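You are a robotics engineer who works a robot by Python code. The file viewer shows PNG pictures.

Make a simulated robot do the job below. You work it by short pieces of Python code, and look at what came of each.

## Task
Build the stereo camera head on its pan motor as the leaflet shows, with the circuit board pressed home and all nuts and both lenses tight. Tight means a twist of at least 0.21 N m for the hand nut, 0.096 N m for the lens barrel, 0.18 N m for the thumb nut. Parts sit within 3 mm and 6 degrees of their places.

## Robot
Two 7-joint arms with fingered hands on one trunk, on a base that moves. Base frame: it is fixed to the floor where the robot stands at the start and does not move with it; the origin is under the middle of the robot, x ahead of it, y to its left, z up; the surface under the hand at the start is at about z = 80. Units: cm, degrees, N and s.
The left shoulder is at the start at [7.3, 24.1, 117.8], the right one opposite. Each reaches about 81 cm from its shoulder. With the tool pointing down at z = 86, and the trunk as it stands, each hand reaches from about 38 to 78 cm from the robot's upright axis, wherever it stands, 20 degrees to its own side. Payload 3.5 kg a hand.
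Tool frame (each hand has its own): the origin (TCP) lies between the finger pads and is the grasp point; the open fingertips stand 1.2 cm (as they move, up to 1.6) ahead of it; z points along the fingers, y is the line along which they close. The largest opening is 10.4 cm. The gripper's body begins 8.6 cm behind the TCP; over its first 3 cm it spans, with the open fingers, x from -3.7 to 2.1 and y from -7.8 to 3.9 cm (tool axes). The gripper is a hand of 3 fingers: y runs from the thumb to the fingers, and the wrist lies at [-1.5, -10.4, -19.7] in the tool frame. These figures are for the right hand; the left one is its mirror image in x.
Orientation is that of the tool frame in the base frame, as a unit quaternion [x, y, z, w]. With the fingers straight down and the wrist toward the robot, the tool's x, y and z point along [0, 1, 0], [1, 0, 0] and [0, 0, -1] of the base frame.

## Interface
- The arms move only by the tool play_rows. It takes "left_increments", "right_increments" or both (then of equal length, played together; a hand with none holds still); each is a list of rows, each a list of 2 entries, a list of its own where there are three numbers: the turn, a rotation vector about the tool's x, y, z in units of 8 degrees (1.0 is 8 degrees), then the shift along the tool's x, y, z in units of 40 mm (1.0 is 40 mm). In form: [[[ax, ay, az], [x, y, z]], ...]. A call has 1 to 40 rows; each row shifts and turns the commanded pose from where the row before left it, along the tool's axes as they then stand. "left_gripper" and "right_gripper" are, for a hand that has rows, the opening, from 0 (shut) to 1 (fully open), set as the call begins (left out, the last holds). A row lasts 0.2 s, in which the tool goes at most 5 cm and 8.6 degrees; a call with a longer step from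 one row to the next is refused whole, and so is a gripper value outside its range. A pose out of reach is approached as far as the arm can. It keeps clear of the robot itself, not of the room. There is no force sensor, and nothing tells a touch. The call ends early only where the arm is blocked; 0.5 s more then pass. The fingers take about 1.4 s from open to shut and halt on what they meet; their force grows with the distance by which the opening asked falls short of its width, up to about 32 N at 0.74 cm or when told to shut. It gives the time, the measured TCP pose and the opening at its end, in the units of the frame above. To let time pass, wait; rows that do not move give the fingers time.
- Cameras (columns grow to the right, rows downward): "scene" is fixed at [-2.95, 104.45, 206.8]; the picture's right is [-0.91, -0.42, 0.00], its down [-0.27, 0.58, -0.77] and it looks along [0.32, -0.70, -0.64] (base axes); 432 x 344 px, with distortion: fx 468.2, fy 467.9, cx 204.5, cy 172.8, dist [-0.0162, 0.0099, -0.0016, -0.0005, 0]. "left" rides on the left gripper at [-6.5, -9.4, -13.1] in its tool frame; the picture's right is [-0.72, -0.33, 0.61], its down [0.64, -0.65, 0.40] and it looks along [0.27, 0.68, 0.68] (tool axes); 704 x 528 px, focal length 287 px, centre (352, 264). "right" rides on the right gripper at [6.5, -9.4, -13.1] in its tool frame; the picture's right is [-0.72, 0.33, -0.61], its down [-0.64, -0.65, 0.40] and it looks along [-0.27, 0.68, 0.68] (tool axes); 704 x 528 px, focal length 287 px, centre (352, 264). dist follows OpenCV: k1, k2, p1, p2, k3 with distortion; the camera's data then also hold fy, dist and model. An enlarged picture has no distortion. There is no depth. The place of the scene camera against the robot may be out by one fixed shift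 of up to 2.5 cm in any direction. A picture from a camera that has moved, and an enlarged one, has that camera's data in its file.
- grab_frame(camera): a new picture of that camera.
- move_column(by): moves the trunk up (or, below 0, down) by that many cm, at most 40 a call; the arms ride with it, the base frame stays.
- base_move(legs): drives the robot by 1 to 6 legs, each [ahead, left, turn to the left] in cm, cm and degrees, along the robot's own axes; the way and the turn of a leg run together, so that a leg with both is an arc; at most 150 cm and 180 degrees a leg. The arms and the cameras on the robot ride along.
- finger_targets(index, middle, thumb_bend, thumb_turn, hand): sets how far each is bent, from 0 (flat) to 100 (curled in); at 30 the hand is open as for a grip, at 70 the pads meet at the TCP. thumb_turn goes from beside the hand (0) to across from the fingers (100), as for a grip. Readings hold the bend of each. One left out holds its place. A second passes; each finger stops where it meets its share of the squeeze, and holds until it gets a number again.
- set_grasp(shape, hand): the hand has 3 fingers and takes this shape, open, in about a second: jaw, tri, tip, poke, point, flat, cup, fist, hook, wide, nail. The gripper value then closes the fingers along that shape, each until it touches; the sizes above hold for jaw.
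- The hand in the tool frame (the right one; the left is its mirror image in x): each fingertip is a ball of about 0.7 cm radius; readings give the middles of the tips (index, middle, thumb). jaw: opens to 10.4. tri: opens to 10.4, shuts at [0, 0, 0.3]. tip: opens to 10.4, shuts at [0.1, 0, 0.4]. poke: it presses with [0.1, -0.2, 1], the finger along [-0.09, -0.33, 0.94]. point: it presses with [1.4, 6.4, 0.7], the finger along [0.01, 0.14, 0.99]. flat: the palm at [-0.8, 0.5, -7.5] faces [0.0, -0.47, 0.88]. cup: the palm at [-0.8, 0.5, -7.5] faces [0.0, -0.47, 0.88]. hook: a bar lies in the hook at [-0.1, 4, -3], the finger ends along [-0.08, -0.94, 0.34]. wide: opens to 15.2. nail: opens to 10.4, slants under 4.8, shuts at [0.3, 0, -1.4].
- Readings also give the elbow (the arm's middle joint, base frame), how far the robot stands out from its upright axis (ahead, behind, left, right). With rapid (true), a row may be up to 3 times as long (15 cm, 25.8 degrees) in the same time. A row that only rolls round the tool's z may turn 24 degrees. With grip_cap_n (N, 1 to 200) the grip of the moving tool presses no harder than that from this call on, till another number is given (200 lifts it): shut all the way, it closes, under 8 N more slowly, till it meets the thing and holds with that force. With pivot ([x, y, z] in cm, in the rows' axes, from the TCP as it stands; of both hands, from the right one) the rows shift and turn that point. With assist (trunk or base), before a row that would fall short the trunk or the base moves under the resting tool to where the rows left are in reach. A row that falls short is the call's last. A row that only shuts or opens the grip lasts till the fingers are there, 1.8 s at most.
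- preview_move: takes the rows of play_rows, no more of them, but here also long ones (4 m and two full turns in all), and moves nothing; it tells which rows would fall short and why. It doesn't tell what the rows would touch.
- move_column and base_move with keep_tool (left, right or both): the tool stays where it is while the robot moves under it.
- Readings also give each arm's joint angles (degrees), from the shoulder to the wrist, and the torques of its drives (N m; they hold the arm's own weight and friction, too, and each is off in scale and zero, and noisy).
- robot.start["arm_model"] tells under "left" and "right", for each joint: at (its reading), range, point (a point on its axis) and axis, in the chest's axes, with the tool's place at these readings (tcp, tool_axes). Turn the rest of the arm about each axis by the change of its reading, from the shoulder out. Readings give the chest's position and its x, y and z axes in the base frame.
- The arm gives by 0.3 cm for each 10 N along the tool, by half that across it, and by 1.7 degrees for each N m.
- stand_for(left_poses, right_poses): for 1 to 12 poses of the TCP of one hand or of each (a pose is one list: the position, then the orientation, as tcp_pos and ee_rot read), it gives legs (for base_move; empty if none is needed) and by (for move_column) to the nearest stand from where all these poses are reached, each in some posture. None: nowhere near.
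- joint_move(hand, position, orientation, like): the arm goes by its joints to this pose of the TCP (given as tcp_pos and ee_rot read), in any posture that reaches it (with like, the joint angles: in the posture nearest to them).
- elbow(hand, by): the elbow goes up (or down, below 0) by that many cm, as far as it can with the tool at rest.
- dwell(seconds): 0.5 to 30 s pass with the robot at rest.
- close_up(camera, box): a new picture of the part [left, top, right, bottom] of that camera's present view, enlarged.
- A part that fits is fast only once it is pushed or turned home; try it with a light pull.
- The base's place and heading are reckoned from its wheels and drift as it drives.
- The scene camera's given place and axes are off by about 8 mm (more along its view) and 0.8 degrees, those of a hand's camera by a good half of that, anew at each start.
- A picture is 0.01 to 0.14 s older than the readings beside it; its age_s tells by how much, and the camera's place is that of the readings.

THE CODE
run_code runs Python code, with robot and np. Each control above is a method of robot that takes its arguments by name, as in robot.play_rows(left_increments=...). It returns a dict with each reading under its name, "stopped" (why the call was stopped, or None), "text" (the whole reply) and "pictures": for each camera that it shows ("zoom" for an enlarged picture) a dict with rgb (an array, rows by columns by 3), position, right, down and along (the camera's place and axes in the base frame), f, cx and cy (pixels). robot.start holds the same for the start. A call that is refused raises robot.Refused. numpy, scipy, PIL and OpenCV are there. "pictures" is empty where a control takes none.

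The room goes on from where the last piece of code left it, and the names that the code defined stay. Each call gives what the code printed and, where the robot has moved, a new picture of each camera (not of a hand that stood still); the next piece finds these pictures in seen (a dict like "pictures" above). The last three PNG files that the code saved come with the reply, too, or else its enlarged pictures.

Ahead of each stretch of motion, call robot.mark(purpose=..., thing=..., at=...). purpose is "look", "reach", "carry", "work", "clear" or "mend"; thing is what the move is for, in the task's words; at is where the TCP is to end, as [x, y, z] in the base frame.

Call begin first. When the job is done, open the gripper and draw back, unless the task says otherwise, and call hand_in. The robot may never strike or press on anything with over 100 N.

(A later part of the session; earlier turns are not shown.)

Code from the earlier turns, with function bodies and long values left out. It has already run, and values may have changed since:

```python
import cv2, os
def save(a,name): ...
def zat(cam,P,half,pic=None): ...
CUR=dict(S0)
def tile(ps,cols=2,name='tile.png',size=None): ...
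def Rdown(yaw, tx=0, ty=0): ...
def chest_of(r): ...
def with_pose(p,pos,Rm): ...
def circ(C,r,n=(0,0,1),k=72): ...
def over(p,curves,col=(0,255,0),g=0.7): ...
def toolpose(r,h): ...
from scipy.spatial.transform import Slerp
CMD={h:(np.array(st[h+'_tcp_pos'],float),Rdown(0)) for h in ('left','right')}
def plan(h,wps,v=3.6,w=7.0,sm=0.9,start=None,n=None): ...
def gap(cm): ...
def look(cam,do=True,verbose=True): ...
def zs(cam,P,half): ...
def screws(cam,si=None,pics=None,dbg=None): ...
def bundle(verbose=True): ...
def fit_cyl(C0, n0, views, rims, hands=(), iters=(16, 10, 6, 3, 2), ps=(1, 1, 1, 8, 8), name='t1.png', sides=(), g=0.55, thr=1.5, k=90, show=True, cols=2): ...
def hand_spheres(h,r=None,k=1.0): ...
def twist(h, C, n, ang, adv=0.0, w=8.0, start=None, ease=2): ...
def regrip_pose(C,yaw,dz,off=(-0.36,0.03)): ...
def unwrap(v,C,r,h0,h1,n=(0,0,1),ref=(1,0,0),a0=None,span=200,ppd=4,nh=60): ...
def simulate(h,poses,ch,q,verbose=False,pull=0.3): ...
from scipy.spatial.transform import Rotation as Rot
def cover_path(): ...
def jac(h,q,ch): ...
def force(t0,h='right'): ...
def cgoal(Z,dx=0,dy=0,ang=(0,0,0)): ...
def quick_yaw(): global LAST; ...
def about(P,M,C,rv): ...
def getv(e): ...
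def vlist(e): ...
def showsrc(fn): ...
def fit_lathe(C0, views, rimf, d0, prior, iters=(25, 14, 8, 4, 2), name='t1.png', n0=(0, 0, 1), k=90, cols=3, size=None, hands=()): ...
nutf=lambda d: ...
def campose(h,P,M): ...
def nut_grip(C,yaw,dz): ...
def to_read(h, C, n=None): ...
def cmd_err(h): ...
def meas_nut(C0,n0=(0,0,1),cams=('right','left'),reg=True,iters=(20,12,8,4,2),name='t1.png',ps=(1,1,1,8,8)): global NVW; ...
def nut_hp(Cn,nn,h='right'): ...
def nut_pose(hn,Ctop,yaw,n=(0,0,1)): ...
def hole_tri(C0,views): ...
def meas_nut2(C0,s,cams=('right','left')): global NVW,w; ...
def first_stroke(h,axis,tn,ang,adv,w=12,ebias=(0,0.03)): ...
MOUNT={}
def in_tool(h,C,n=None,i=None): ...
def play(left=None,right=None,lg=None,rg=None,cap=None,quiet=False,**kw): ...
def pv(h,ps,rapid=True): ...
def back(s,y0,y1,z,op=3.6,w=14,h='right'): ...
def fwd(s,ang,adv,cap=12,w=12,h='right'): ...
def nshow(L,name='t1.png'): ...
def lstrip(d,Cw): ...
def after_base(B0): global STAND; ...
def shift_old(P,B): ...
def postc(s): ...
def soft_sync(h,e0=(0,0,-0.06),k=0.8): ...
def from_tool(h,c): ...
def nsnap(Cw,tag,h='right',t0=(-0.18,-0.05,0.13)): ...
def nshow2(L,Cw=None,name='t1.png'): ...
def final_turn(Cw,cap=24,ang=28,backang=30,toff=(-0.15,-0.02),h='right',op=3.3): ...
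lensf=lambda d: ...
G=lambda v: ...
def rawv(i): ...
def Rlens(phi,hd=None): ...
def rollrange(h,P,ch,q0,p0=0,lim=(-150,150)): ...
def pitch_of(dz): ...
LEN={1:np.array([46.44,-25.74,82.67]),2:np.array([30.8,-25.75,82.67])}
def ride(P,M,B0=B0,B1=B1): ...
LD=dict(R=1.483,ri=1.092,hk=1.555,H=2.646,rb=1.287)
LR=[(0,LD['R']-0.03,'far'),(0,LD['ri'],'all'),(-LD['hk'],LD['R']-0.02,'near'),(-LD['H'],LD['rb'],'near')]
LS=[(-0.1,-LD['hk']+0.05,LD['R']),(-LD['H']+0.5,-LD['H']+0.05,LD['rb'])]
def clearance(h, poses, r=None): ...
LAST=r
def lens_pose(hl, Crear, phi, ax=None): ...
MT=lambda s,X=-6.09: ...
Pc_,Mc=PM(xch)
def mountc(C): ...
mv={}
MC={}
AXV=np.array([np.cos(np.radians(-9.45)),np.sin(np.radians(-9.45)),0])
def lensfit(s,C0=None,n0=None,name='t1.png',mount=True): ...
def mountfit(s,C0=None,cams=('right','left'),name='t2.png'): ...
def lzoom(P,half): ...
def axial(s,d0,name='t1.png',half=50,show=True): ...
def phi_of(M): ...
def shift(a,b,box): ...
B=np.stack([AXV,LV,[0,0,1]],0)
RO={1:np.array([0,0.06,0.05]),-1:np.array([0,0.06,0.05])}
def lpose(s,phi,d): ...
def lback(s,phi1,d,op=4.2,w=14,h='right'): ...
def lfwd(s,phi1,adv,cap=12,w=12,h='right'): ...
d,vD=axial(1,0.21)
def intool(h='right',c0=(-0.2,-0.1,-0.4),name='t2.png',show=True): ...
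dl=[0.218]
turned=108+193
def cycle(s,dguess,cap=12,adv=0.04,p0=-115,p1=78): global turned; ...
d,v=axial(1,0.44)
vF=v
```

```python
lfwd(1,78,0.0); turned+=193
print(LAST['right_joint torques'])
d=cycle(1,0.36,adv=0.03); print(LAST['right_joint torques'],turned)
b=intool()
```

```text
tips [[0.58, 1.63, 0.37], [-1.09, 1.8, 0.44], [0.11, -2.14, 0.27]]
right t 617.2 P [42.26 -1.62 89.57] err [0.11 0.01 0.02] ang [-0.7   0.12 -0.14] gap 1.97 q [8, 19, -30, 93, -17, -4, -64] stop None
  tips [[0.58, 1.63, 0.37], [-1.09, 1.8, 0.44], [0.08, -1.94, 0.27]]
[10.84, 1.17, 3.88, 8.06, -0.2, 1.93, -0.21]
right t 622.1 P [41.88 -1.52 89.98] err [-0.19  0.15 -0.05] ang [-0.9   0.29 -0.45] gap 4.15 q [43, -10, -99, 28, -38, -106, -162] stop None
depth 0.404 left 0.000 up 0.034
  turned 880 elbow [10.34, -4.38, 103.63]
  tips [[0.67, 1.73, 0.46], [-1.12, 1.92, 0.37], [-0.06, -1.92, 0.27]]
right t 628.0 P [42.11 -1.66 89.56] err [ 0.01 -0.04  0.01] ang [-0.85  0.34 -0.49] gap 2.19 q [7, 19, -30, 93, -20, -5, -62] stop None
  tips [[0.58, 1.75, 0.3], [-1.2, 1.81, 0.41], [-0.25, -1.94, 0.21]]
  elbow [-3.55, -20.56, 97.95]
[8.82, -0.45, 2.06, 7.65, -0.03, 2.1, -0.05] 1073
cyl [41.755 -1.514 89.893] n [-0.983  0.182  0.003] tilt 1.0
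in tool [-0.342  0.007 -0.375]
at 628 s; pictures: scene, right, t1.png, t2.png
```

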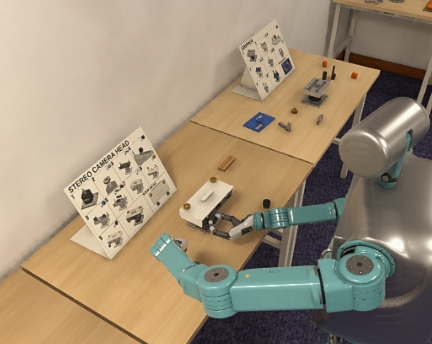

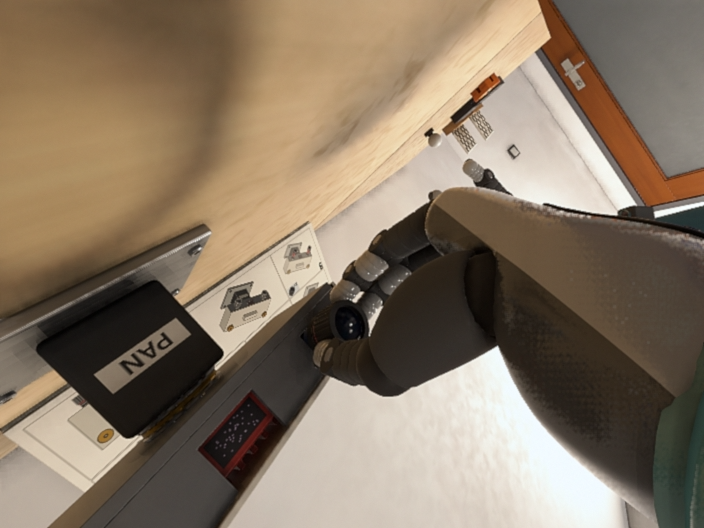

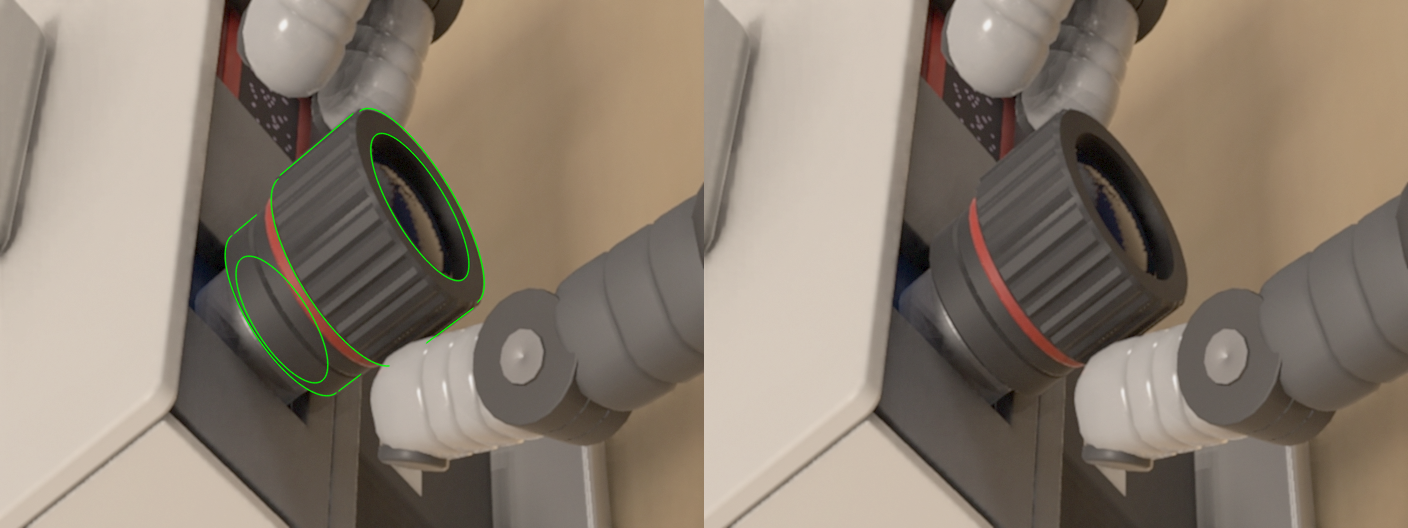

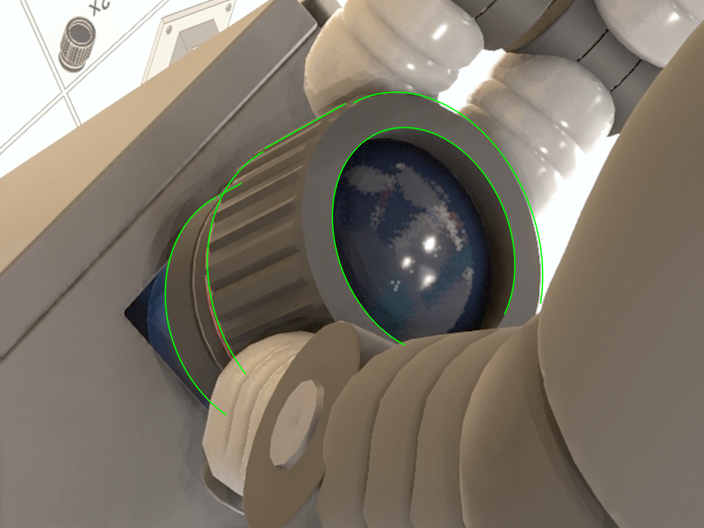

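```python
def lsnap(s,lab,d0=0.43,cam='left'):
    v=lzoom(MC[s]-1.2*AXV,44)
    C,n=fit_cyl(MC[s]+(d0-LD['H'])*AXV,-AXV,[v],LR,hand_spheres('right'),sides=LS,g=1.0,ps=(0.15,0.05,0.15,0.5,0.5),show=False,iters=(10,6,3,2))
    o=v['position']-MC[s]; e1=np.array([0,0,1.]); e2=np.cross(AXV,e1); a0=np.degrees(np.arctan2(o@e2,o@e1))
    u=unwrap(v,C,1.47,-0.1,1.7,n=-n,ref=(0,0,1),a0=round(a0),span=160,ppd=6,nh=70)
    return dict(v=v,C=C,n=n,u=u,lab=lab,phi=phi_of(toolpose(LAST,'right')[1]),tips=LAST['right_fingertips'])
def lshow(ss,name='t1.png'):
    rows=[]
    for s_ in ss:
        u=np.clip((s_['u'].astype(float)-40)*2.5,0,255).astype(np.uint8).copy(); cv2.putText(u,'%s phi %.1f'%(s_['lab'],s_['phi']),(4,16),0,0.55,(0,255,0),1); rows.append(u); rows.append(np.zeros((3,)+u.shape[1:],np.uint8))
    im=np.concatenate(rows,0)
    for x in range(0,im.shape[1],60): im[::4,x]=(255,255,0)
    save(im,name)
def sync_all(h,k=0.8):
    P,M=CMD[h]; Pm,Mm=toolpose(LAST,h); r=Rot.from_matrix(Mm@M.T).as_rotvec()
    CMD[h]=(P+k*(Pm-P),Rot.from_rotvec(k*r).as_matrix()@M)
S=[lsnap(1,'end of stroke')]
robot.mark(purpose='work',thing='lens',at=[float(a_) for a_ in lpose(1,30,0.43)[0]])
play(right=[CMD['right']],rg=gap(3.8),quiet=True); S.append(lsnap(1,'open')); sync_all('right')
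ps=plan('right',[lpose(1,54,0.40)+(3,9),lpose(1,30,0.43)+(3,9)],sm=0.6); print(pv('right',ps)[0])
play(right=ps); S.append(lsnap(1,'back')); a=intool()
lshow(S)
```

```text
cyl [41.601 -1.317 89.907] n [-0.984  0.179  0.003] tilt 0.9
cyl [41.628 -1.283 89.855] n [-0.984  0.177  0.001] tilt 0.8
True
right t 631.0 P [42.05 -1.92 89.7 ] err [-0.06 -0.1   0.11] ang [-0.31  0.33 -0.21] gap 3.84 q [25, 27, -54, 101, -14, -52, -86] stop None
cyl [41.645 -1.375 89.82 ] n [-0.984  0.179  0.   ] tilt 0.9
cyl [41.688 -1.555 89.875] n [-0.983  0.186  0.004] tilt 1.3
in tool [-0.346 -0.001 -0.418]
at 631 s; pictures: scene, right, t2.png, t1.png
```

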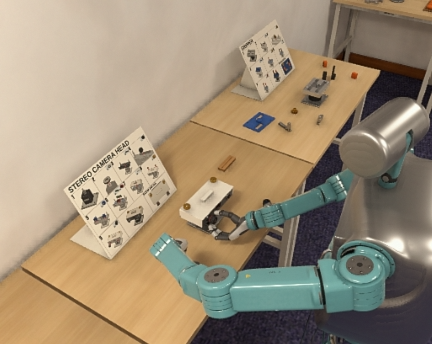

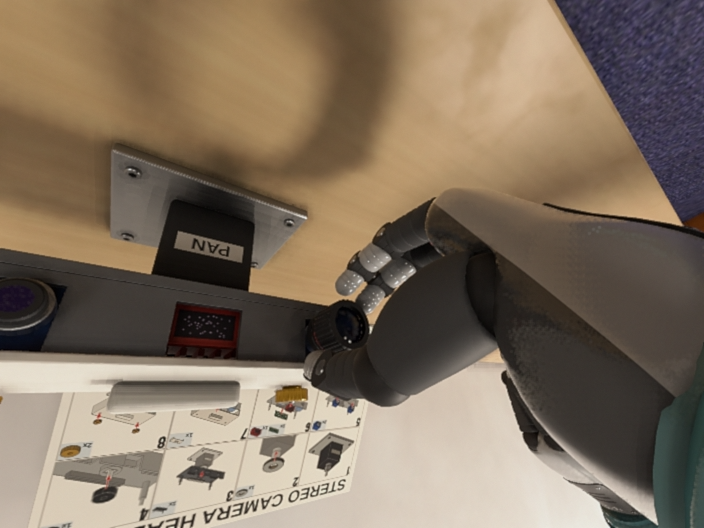

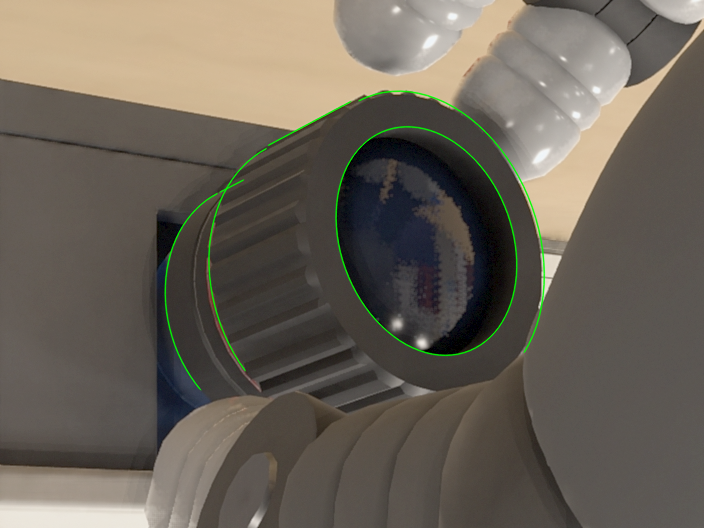

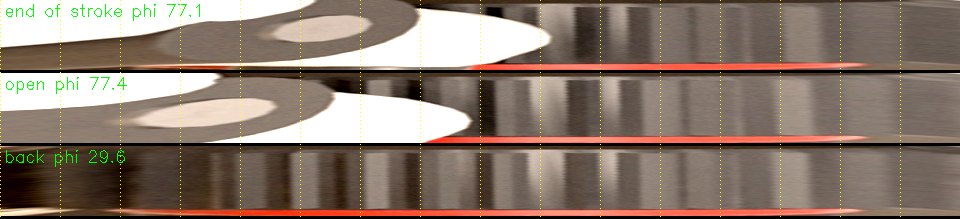

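```python
P,M=CMD['right']; P=P+M@np.array([-0.13,0.07,0])
robot.mark(purpose='work',thing='lens',at=[float(a_) for a_ in P])
play(right=[(P,M)],rg=0.0,cap=18); print(LAST['right_fingertips']); S.append(lsnap(1,'grip'))
Cb=P+M@np.array([-0.2,-0.07,0])
play(right=twist('right',Cb,AXV,7,0,w=5,ease=1)); print(LAST['right_fingertips']); S.append(lsnap(1,'+7'))
play(right=twist('right',Cb,AXV,12,0,w=5,ease=1)); print(LAST['right_fingertips']); S.append(lsnap(1,'+19'))
lshow(S[2:]); tile([s_['v'] for s_ in S[3:]],2,'t2.png')
```

```text
right t 631.7 P [42.1  -1.59 89.61] err [-0.04  0.09  0.01] ang [-0.21  0.21 -0.24] gap 2.63 q [25, 27, -54, 101, -14, -52, -86] stop None
[[0.6, 2.0, 0.4], [-1.11, 1.92, 0.38], [0.01, -2.05, 0.32]]
cyl [41.659 -1.382 89.816] n [-0.983  0.183 -0.006] tilt 1.1
right t 633.5 P [42.13 -1.57 89.58] err [-0.01  0.09 -0.  ] ang [-0.6   0.44 -0.1 ] gap 2.13 q [23, 27, -52, 101, -15, -46, -82] stop None
[[0.73, 1.62, 0.41], [-1.09, 1.81, 0.28], [0.01, -1.94, 0.29]]
cyl [41.639 -1.391 89.905] n [-0.983  0.185 -0.   ] tilt 1.2
right t 634.8 P [42.14 -1.79 89.58] err [-0.01 -0.17  0.02] ang [-0.64  0.11 -0.11] gap 2.03 q [18, 27, -47, 100, -17, -34, -74] stop None
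[[0.7, 1.45, 0.39], [-1.2, 1.68, 0.31], [-0.19, -1.95, 0.32]]
cyl [41.666 -1.397 89.89 ] n [-0.982  0.188 -0.002] tilt 1.4
at 635 s; pictures: scene, right, t1.png, t2.png
```

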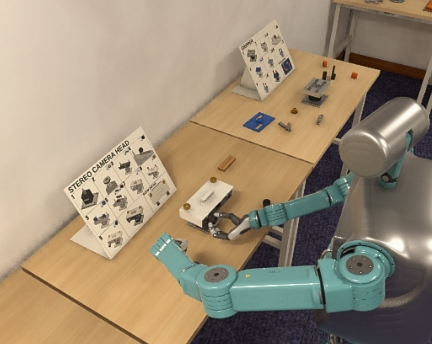

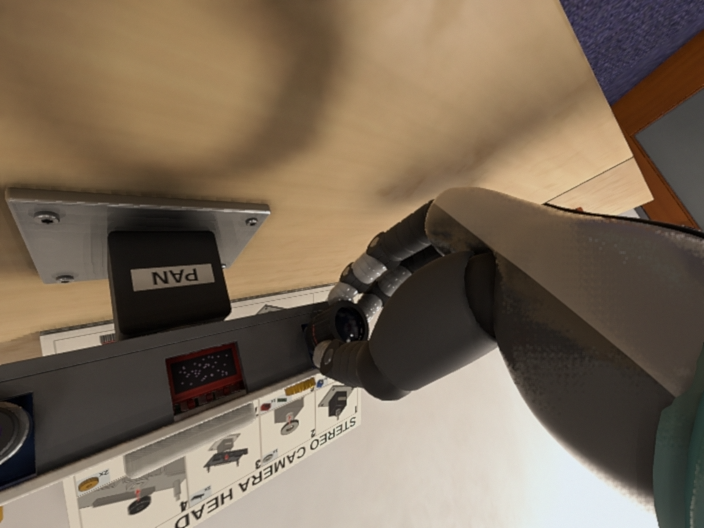

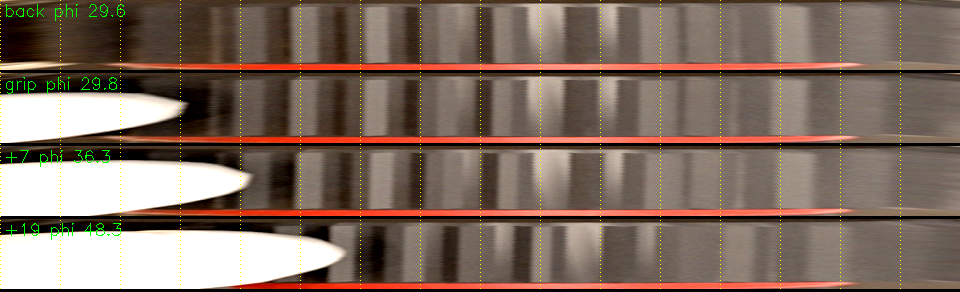

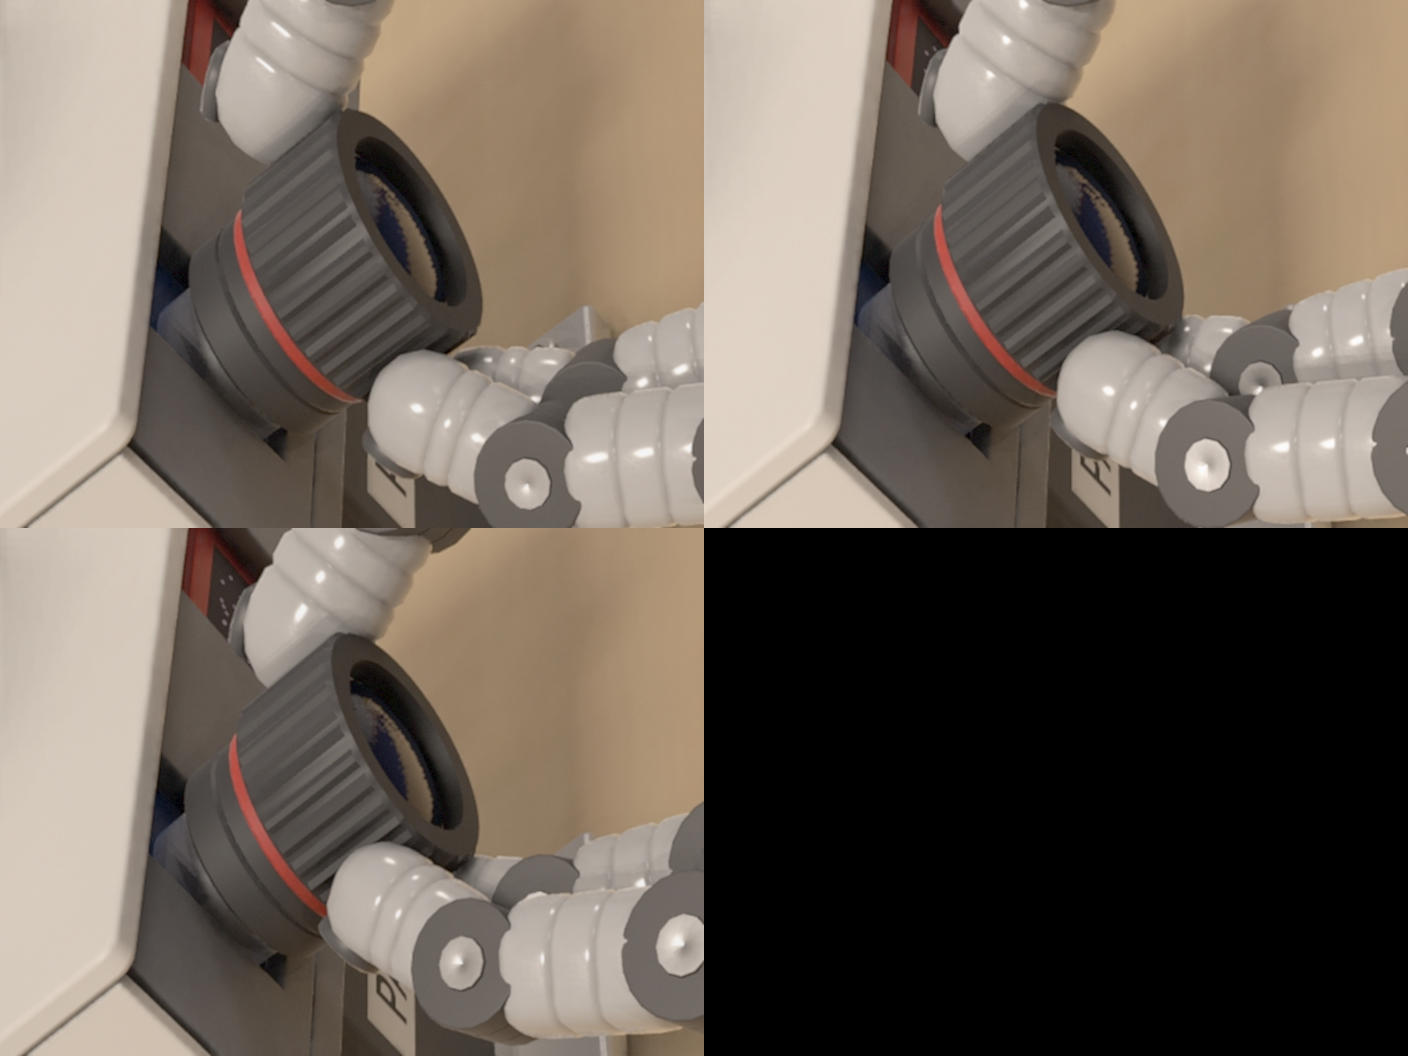

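```python
for k in (29,39):
    play(right=twist('right',Cb,AXV,10,0,w=5,ease=1)); print(LAST['right_fingertips'],LAST['right_joint torques']); S.append(lsnap(1,'+%d'%k))
lshow(S[3:]); tile([s_['v'] for s_ in S[-2:]],2,'t2.png')
```

```text
right t 635.7 P [42.02 -1.6  89.66] err [-0.13 -0.02  0.11] ang [-0.94  0.17  0.07] gap 1.97 q [15, 26, -42, 98, -19, -24, -68] stop None
[[0.7, 1.45, 0.39], [-1.2, 1.68, 0.31], [-0.19, -1.95, 0.32]] [10.42, -0.42, 2.37, 7.53, -0.19, 2.32, 0.02]
cyl [41.675 -1.364 89.887] n [-0.982  0.189 -0.004] tilt 1.5
right t 636.7 P [42.01 -1.59 89.64] err [-0.15 -0.04  0.09] ang [-0.88  0.35 -0.25] gap 1.94 q [10, 23, -36, 96, -21, -14, -63] stop None
[[0.7, 1.45, 0.39], [-1.2, 1.68, 0.31], [-0.19, -1.95, 0.32]] [9.91, -0.37, 2.72, 7.84, 0.03, 2.11, 0.08]
cyl [41.659 -1.451 89.887] n [-0.982  0.188 -0.004] tilt 1.4
at 637 s; pictures: scene, right, t1.png, t2.png
```

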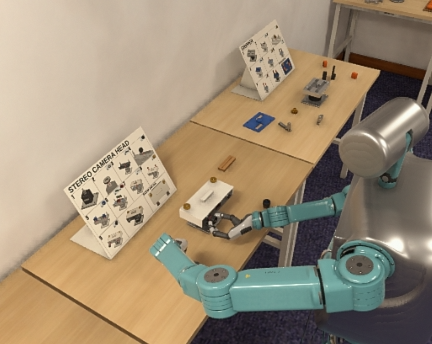

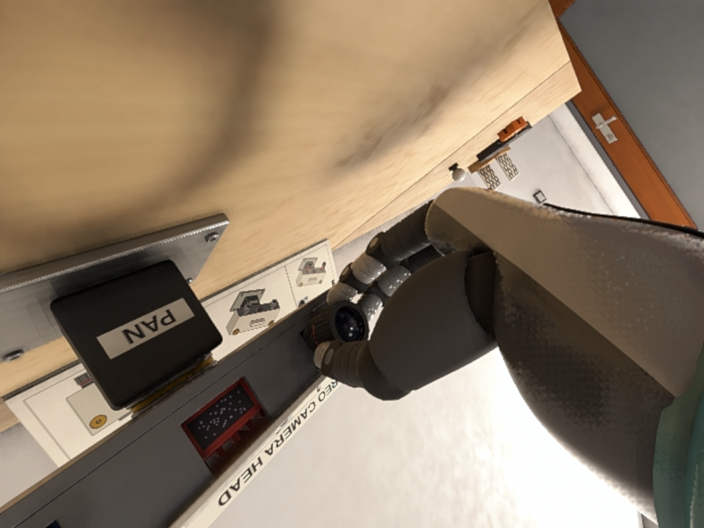

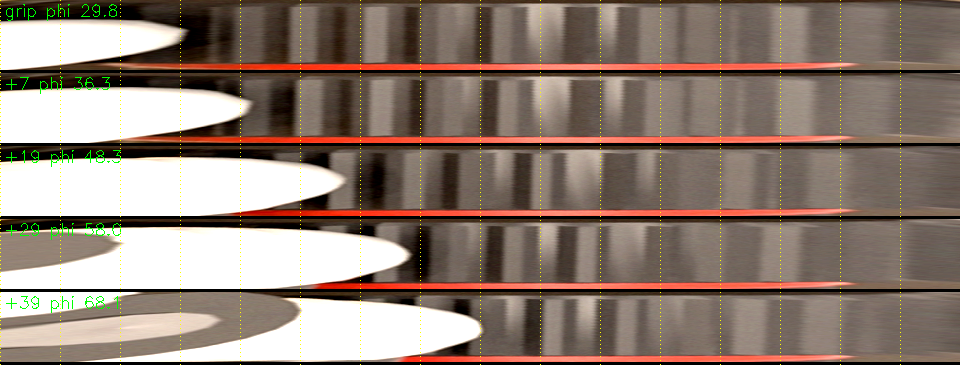

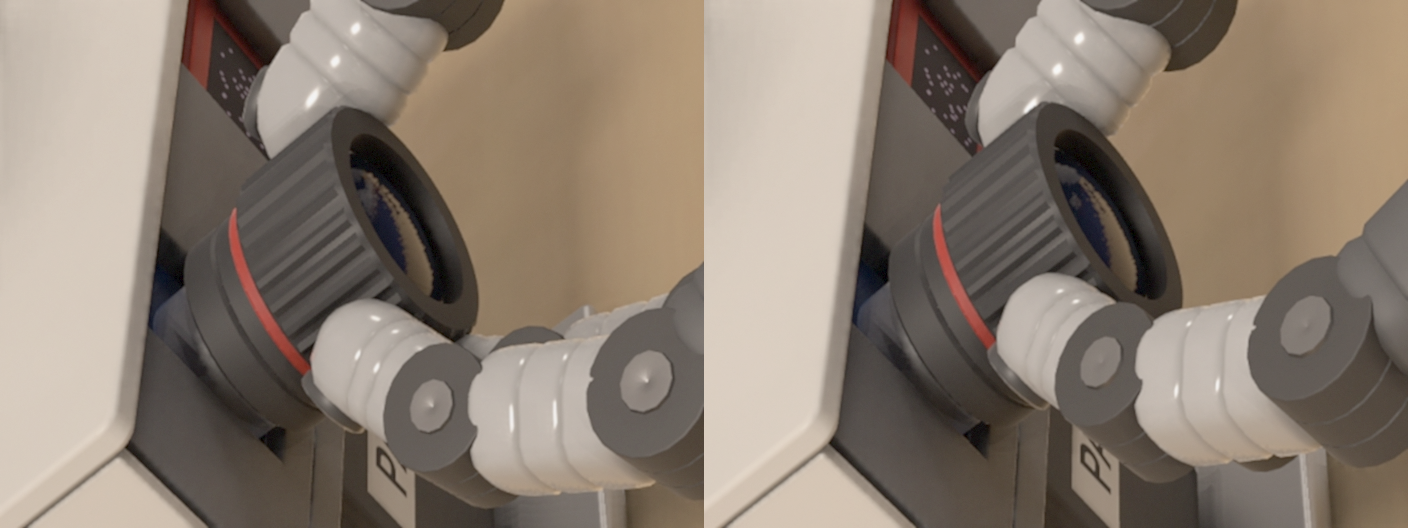

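```python
Mb=toolpose(LAST,'right')[1]; tq=np.array(LAST['right_joint torques'])
robot.mark(purpose='clear',thing='lens',at=[float(a_) for a_ in CMD['right'][0]-4.5*AXV])
play(right=[CMD['right']],rg=gap(4.4)); Ma=toolpose(LAST,'right')[1]
print('spring',np.degrees(Rot.from_matrix(Ma@Mb.T).as_rotvec())@B.T, np.array(LAST['right_joint torques'])-tq)
S.append(lsnap(1,'open')); lshow(S[-3:])
J=jac('right',LAST['right_joint angles'],chest_of(LAST)); print(np.linalg.lstsq(J.T,tq-np.array(LAST['right_joint torques']),rcond=None)[0].round(2), J.round(2))
```

```text
right t 638.1 P [41.94 -1.58 89.69] err [-0.22 -0.03  0.14] ang [-0.43  0.02 -0.04] gap 4.48 q [10, 23, -36, 96, -21, -14, -63] stop None
spring [ 0.5   -0.248  0.212] [-0.95  1.83  0.27 -2.04 -0.12 -1.19 -0.13]
cyl [41.667 -1.311 89.848] n [-0.984  0.177  0.003] tilt 0.8
[-1.73  2.44  1.16  0.69 -1.04 -0.48] [[ 0.37  0.01  0.24 -0.01 -0.03 -0.01 -0.01]
 [-0.   -0.42 -0.42  0.21  0.03  0.17 -0.  ]
 [ 0.49 -0.11  0.2   0.45 -0.07  0.15 -0.04]
 [-0.   -1.    0.09  0.55  0.82  0.45  0.88]
 [-1.    0.   -0.39 -0.75  0.57 -0.58  0.42]
 [-0.   -0.1  -0.92  0.37 -0.05  0.68 -0.22]]
at 638 s; pictures: scene, right, t1.png
```

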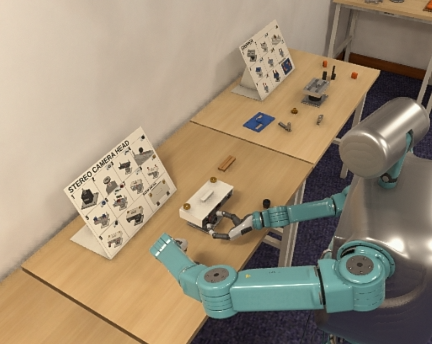

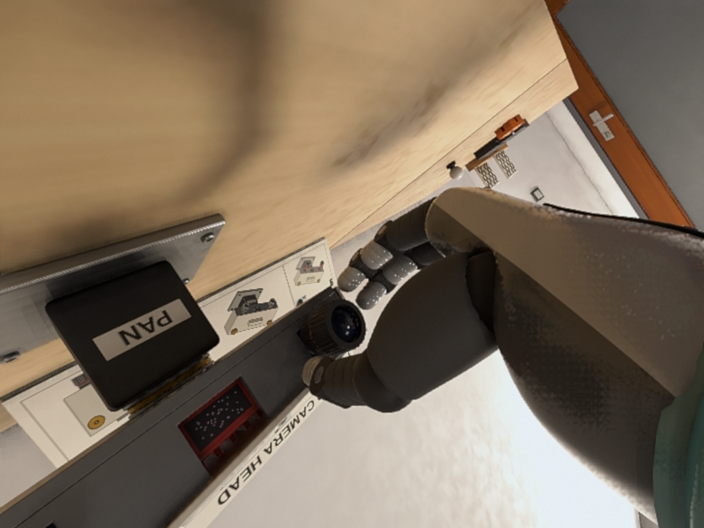

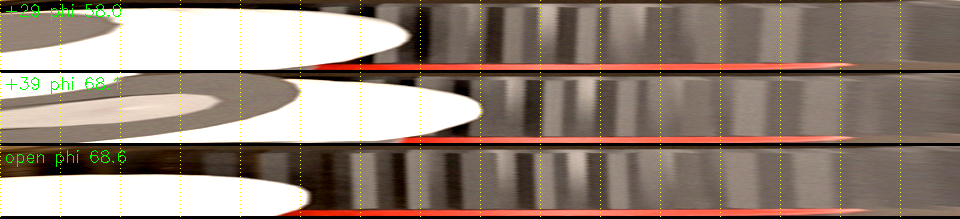

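```python
showsrc(regrip_pose); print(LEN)
sync_all('right')
P,M=CMD['right']
def pick_pose(C,yaw,dz=0,t=(-0.2,-0.08,-0.42)):
    Mq=Rdown(yaw); return np.array(C)-Mq@np.array(t)+np.array([0,0,dz]),Mq
for yaw in (150,135,120):
    Pp,Mp=pick_pose(LEN[2],yaw,3.0)
    Mmid=Slerp([0,1],Rot.from_matrix([M,Mp]))(0.5).as_matrix()
    wps=[(P-4.0*AXV,M,1.6),(np.array([33.5,-15.,90.]),Mmid,3.0,7.5),(Pp+np.array([0,0,2.0]),Mp,3.0,7.5),(Pp,Mp,1.2)]
    ps=plan('right',wps); ok,t=pv('right',ps)
    print(yaw,len(ps),ok,t[:200],clearance('right',ps), simulate('right',ps,chest_of(LAST),np.array(LAST['right_joint angles'],float)))
```

```text
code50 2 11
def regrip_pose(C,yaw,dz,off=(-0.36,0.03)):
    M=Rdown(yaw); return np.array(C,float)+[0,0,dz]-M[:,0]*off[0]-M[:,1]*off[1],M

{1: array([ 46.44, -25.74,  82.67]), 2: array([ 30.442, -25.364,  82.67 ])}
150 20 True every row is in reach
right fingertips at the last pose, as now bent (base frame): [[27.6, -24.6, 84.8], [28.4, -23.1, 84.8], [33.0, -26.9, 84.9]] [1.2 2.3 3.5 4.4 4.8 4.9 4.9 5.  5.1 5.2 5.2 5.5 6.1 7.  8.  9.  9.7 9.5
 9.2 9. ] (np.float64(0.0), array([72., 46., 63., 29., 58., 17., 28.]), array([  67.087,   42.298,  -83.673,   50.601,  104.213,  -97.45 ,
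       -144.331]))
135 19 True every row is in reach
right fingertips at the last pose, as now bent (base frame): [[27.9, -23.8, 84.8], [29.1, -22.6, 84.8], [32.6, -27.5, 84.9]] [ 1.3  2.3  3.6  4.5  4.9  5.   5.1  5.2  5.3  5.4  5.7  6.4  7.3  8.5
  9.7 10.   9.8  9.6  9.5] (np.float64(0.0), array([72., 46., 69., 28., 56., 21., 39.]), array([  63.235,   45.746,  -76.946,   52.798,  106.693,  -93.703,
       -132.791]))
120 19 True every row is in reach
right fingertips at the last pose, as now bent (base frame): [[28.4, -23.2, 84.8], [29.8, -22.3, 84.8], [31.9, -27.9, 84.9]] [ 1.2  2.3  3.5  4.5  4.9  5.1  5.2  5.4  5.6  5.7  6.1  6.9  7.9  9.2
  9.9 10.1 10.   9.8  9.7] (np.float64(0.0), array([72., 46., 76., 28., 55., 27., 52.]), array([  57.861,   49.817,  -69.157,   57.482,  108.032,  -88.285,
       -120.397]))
at 638 s; pictures: scene
```

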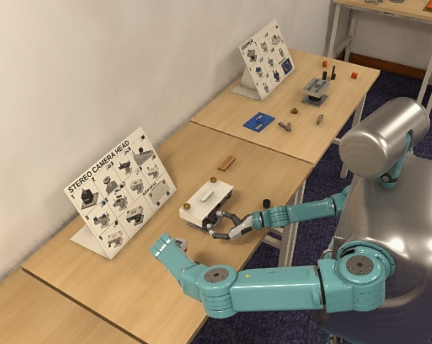

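```python
Pp,Mp=pick_pose(LEN[2],135,3.0)
Mmid=Slerp([0,1],Rot.from_matrix([M,Mp]))(0.5).as_matrix()
wps=[(P-4.0*AXV,M,1.6),(np.array([33.5,-15.,90.]),Mmid,3.0,7.5),(Pp+np.array([0,0,2.0]),Mp,3.0,7.5),(Pp,Mp,1.2)]
ps=plan('right',wps)
Pm,Mm=toolpose(LAST,'right'); SP=[(Mm.T@(c_-Pm),rr) for c_,rr in hand_spheres('right')]+[(np.array([6.5,-9.4,-13.1]),2.8)]
def dcyl(p,C,n,R,H):
    a=(p-C)@n; r=np.linalg.norm(p-C-a*n); return np.hypot(max(r-R,0),max(-a,a-H,0))
L1=MC[1]+(0.44-LD['H'])*AXV
print([round(min(dcyl(p+m@c_,L1,AXV,1.5,2.65)-rr for c_,rr in SP),1) for p,m in ps])
print([round(min((p+m@c_)[2]-rr for c_,rr in SP),1) for p,m in ps])
robot.mark(purpose='reach',thing='lens',at=[float(a_) for a_ in pick_pose(LEN[2],135)[0]])
play(right=ps,rg=gap(4.3))
for c in ('left','right'):
    look(c,do=False); screws(c)
bundle(False)
v=G(zs('right',LEN[2]-np.array([0,0,1.2]),59))
C2,n2=fit_cyl(LEN[2],np.array([0,0,1.]),[v],LR,hand_spheres('right'),sides=LS,g=1.0,ps=(1,1,0.05,0.05,0.05),cols=1)
print(in_tool('right',C2,n2))
```

```text
[np.float64(0.5), np.float64(0.8), np.float64(1.9), np.float64(2.5), np.float64(3.2), np.float64(3.8), np.float64(5.1), np.float64(7.0), np.float64(9.1), np.float64(11.1), np.float64(13.0), np.float64(14.7), np.float64(16.4), np.float64(18.2), np.float64(19.8), np.float64(21.0), np.float64(21.6), np.float64(21.7), np.float64(21.7)]
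[np.float64(84.2), np.float64(84.2), np.float64(84.5), np.float64(85.4), np.float64(86.7), np.float64(87.0), np.float64(87.1), np.float64(87.3), np.float64(87.4), np.float64(87.4), np.float64(87.2), np.float64(87.0), np.float64(86.7), np.float64(86.5), np.float64(86.3), np.float64(85.9), np.float64(85.2), np.float64(84.5), np.float64(84.1)]
right t 642.2 P [ 30.31 -25.32  85.18] err [ 0.07  0.13 -0.07] ang [ 0.27  0.24 -0.08] gap 4.44 q [64, 45, -77, 51, 107, -94, -134] stop None
station 201 left 26
station 202 right 0
cyl [ 30.291 -25.374  82.653] n [0.001 0.003 1.   ] tilt 0.2
(array([ 0.176, -0.065,  2.509]), array([-0.004,  0.007, -1.   ]))
at 642 s; pictures: scene, right, t1.png
```

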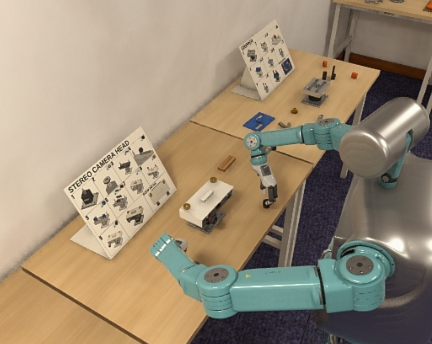

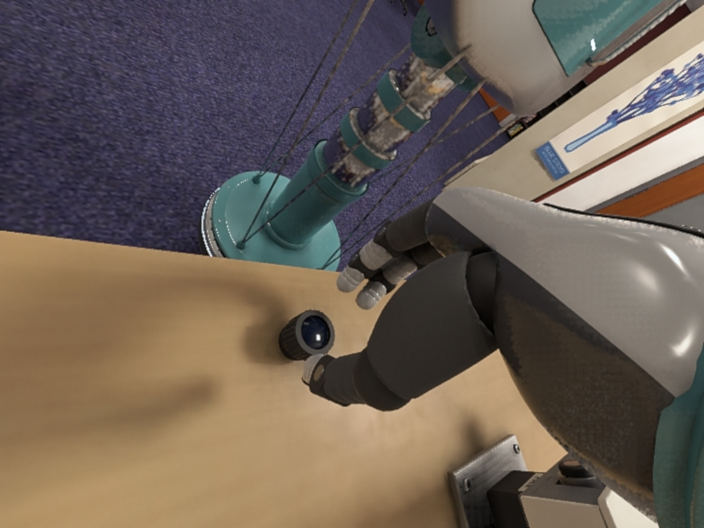

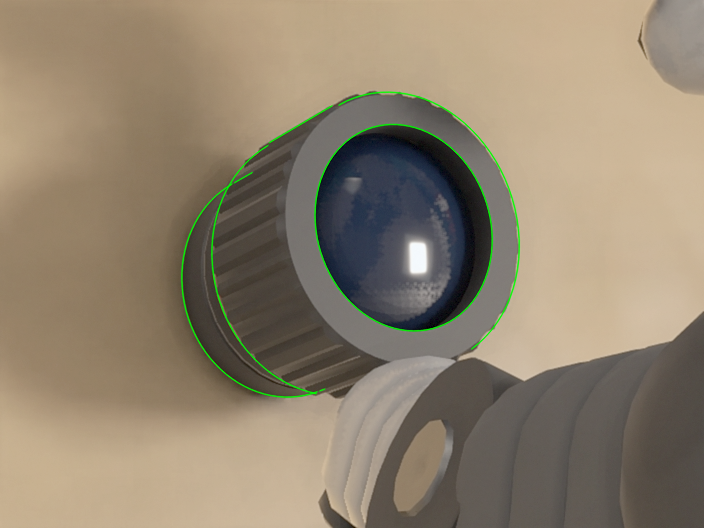

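```python
c,nn=in_tool('right',C2,n2)
P,M=CMD['right']; sh=c-np.array([-0.17,-0.06,-0.42]); print(sh)
Pa=P+M@np.array([sh[0],sh[1],1.0]); Pb=P+M@sh
play(right=plan('right',[(Pa,M,1.0),(Pb,M,1.0)],sm=0.6))
def intool2(c0=(-0.2,-0.1,-0.4),name='t2.png',h='right',pn=3):
    p=robot.grab_frame(camera=h)['pictures'][h]; CUR[h]=p
    Pm,Mm=toolpose(LAST,h); p0,R0=MOUNT[h]
    base=with_pose(p,Pm+Mm@p0,Mm@R0); C0=Pm+Mm@np.array(c0)
    v=G(with_pose(zat(h,C0+1.0*Mm[:,2],59,base),Pm+Mm@p0,Mm@R0))
    C,n=fit_cyl(C0,-Mm[:,2],[v],LR,hand_spheres(h),sides=LS,g=1.0,name=name,ps=(1,1,1,pn,pn),cols=1)
    o=(Mm.T@(C-Pm)),Mm.T@n; print('in tool',o[0].round(3),o[1].round(3)); return o
o=intool2()
```

```text
[ 0.346 -0.005  2.929]
right t 643.5 P [ 30.11 -25.58  82.31] err [ 0.11  0.12 -0.01] ang [ 0.32  0.13 -0.08] gap 4.44 q [61, 42, -77, 44, 106, -92, -138] stop None
cyl [ 30.299 -25.484  82.768] n [-0.004 -0.001  1.   ] tilt 0.4
in tool [-0.203 -0.063 -0.458] [ 0.001  0.007 -1.   ]
at 644 s; pictures: scene, right, t2.png
```

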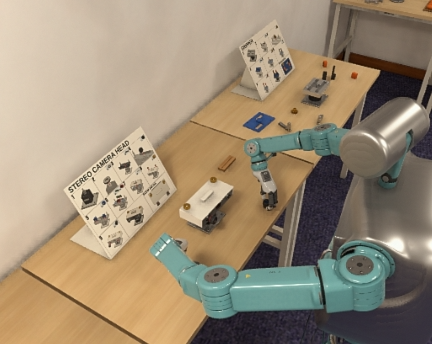

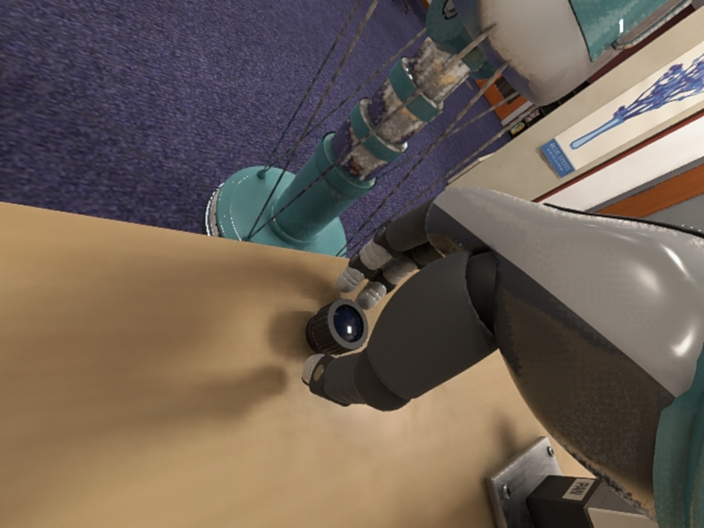

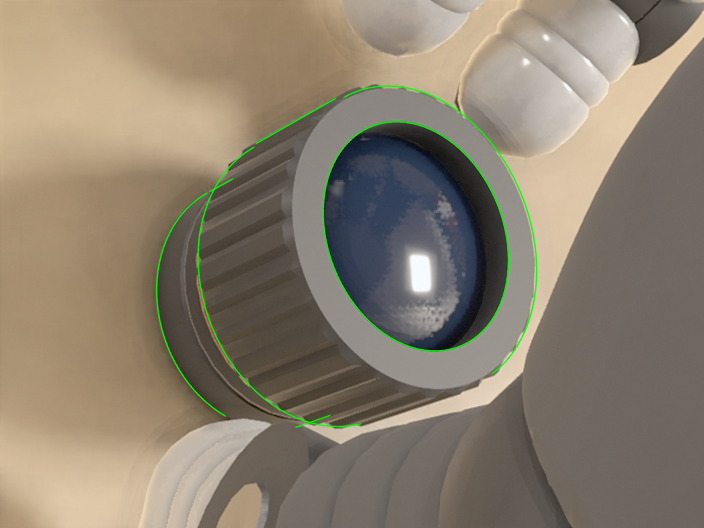

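```python
play(right=[CMD['right']],rg=0.0,cap=12); print(LAST['right_fingertips'])
hl_=intool2()
b=lzoom(MT(-1),44); a=mv[-1][1]
v1=lzoom(MC[1]-1.2*AXV,44)
tile([over(b,[circ(MC[-1],0.5,AXV),circ(MC[-1]+0.5*AXV,1.0,AXV)],g=1.0),v1['rgb']],2,'t3.png')
print([shift(a,b,box) for box in ((60,20,200,120),(290,200,400,330),(220,60,290,140))])
```

```text
right t 645.0 P [ 30.13 -25.59  82.35] err [0.13 0.11 0.03] ang [ 0.26 -0.02 -0.08] gap 2.38 q [61, 42, -77, 44, 106, -92, -138] stop None
[[0.55, 1.74, 0.43], [-1.11, 1.83, 0.45], [-0.07, -1.94, 0.39]]
cyl [ 30.296 -25.46   82.758] n [-0.005  0.003  1.   ] tilt 0.5
in tool [-0.21  -0.024 -0.407] [-0.002  0.009 -1.   ]
[(np.float64(-0.7), np.float64(-1.3), 1.0), (np.float64(0.6), np.float64(-2.4), 0.99), (np.float64(0.8), np.float64(-3.2), 0.99)]
at 645 s; pictures: scene, right, t2.png, t3.png
```

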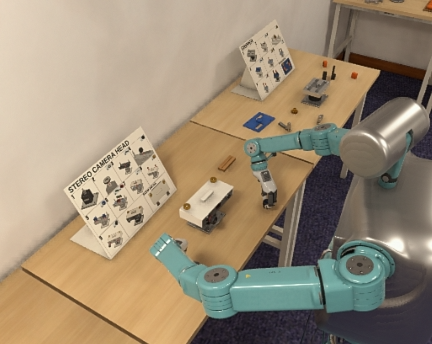

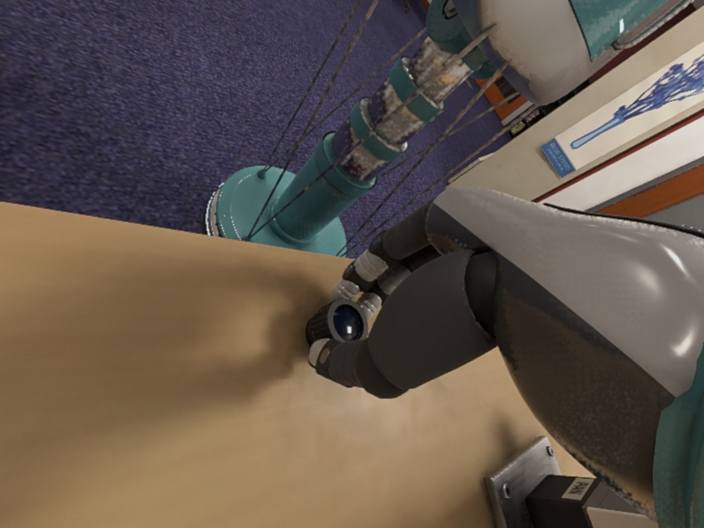

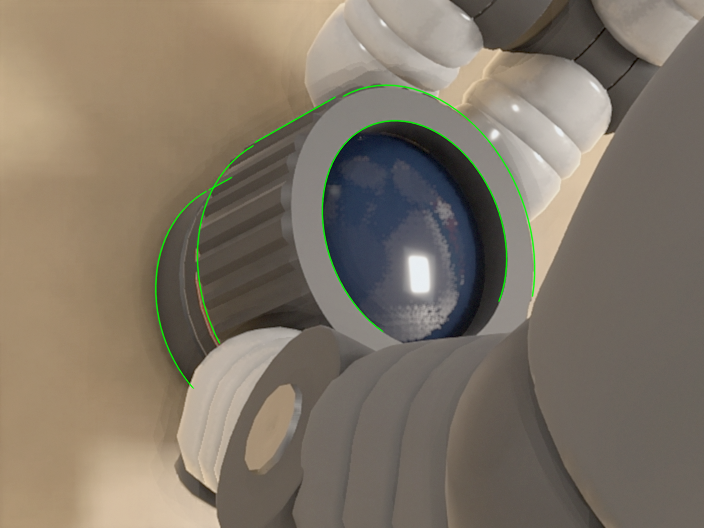

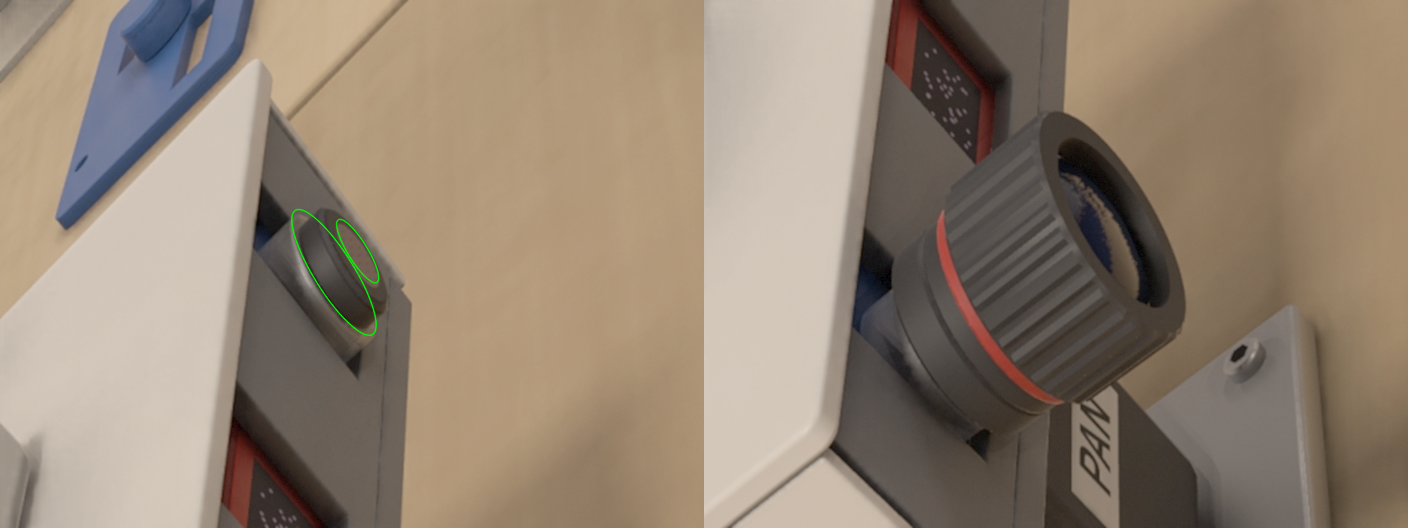

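```python
sync_all('right',0.6)
P,M=CMD['right']
hl_=(np.array([-0.21,-0.08,-0.41]),np.array([0,0.004,-1.]))
Pt,Mt=lens_pose(hl_,MC[-1]-1.5*AXV+B.T@RO[-1],-30,AXV)
Mmid=Slerp([0,1],Rot.from_matrix([M,Mt]))(0.55).as_matrix()
wps=[(P+np.array([0,0,3.0]),M,1.5),(np.array([33,-19.,89.]),Mmid,3.0,7.0),(Pt-2.0*AXV,Mt,3.0,7.0),(Pt,Mt,1.0)]
ps=plan('right',wps); ok,t=pv('right',ps)
print(len(ps),ok,t[:200],clearance('right',ps), simulate('right',ps,chest_of(LAST),np.array(LAST['right_joint angles'],float)))
print([round((Mc.T@(p+m@np.array([-0.2,-0.08,2.25])-Pc_))[0],1) for p,m in ps])
assert ok
robot.mark(purpose='carry',thing='lens',at=[float(a_) for a_ in Pt+1.7*AXV])
play(right=ps); print(LAST['right_fingertips'])
Cl2,nl2,vl=lensfit(-1,C0=None)
Cm=mountfit(-1)
```

```text
22 True every row is in reach
right fingertips at the last pose, as now bent (base frame): [[38.1, -16.0, 88.5], [38.4, -14.5, 87.7], [38.4, -13.6, 91.5]] [9.5 9.5 9.5 9.4 9.4 8.9 8.4 7.7 7.1 6.6 6.1 5.7 5.4 5.2 5.  4.9 4.8 4.6
 4.2 3.5 2.9 2.6] (np.float64(0.0), array([102.,  61.,  41.,  31.,  58.,  20.,  35.]), array([  56.463,   38.382, -101.108,  104.935,   -4.936,  -92.626,
        -97.187]))
[np.float64(-15.7), np.float64(-15.7), np.float64(-15.6), np.float64(-15.4), np.float64(-15.0), np.float64(-14.6), np.float64(-14.2), np.float64(-13.8), np.float64(-13.4), np.float64(-13.0), np.float64(-12.6), np.float64(-12.2), np.float64(-11.8), np.float64(-11.4), np.float64(-11.0), np.float64(-10.7), np.float64(-10.3), np.float64(-9.9), np.float64(-9.4), np.float64(-8.7), np.float64(-8.1), np.float64(-7.7)]
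right t 649.8 P [ 37.97 -14.49  89.87] err [ 0.05  0.04 -0.04] ang [0.   0.18 0.32] gap 2.35 q [64, 36, -112, 104, 0, -92, -90] stop None
[[0.66, 1.79, 0.41], [-1.11, 1.83, 0.45], [-0.08, -1.91, 0.35]]
station 203 left 26
station 204 right 26
cyl [ 37.496 -14.362  89.623] n [-0.986  0.164 -0.012] tilt 0.7
in tool [array([-0.181,  0.039, -0.404]), array([-0.009,  0.015, -1.   ])] rear-mount (in,left,up) [-1.533 -0.07  -0.174] front [-4.178 -0.071 -0.206] axis [1.    0.    0.012]
cyl [ 41.658 -14.981  89.767] n [-0.986  0.164  0.   ] tilt 0.0
mount -1 [ 0.029  0.002 -0.061]
at 650 s; pictures: scene, right, t1.png, t2.png
```

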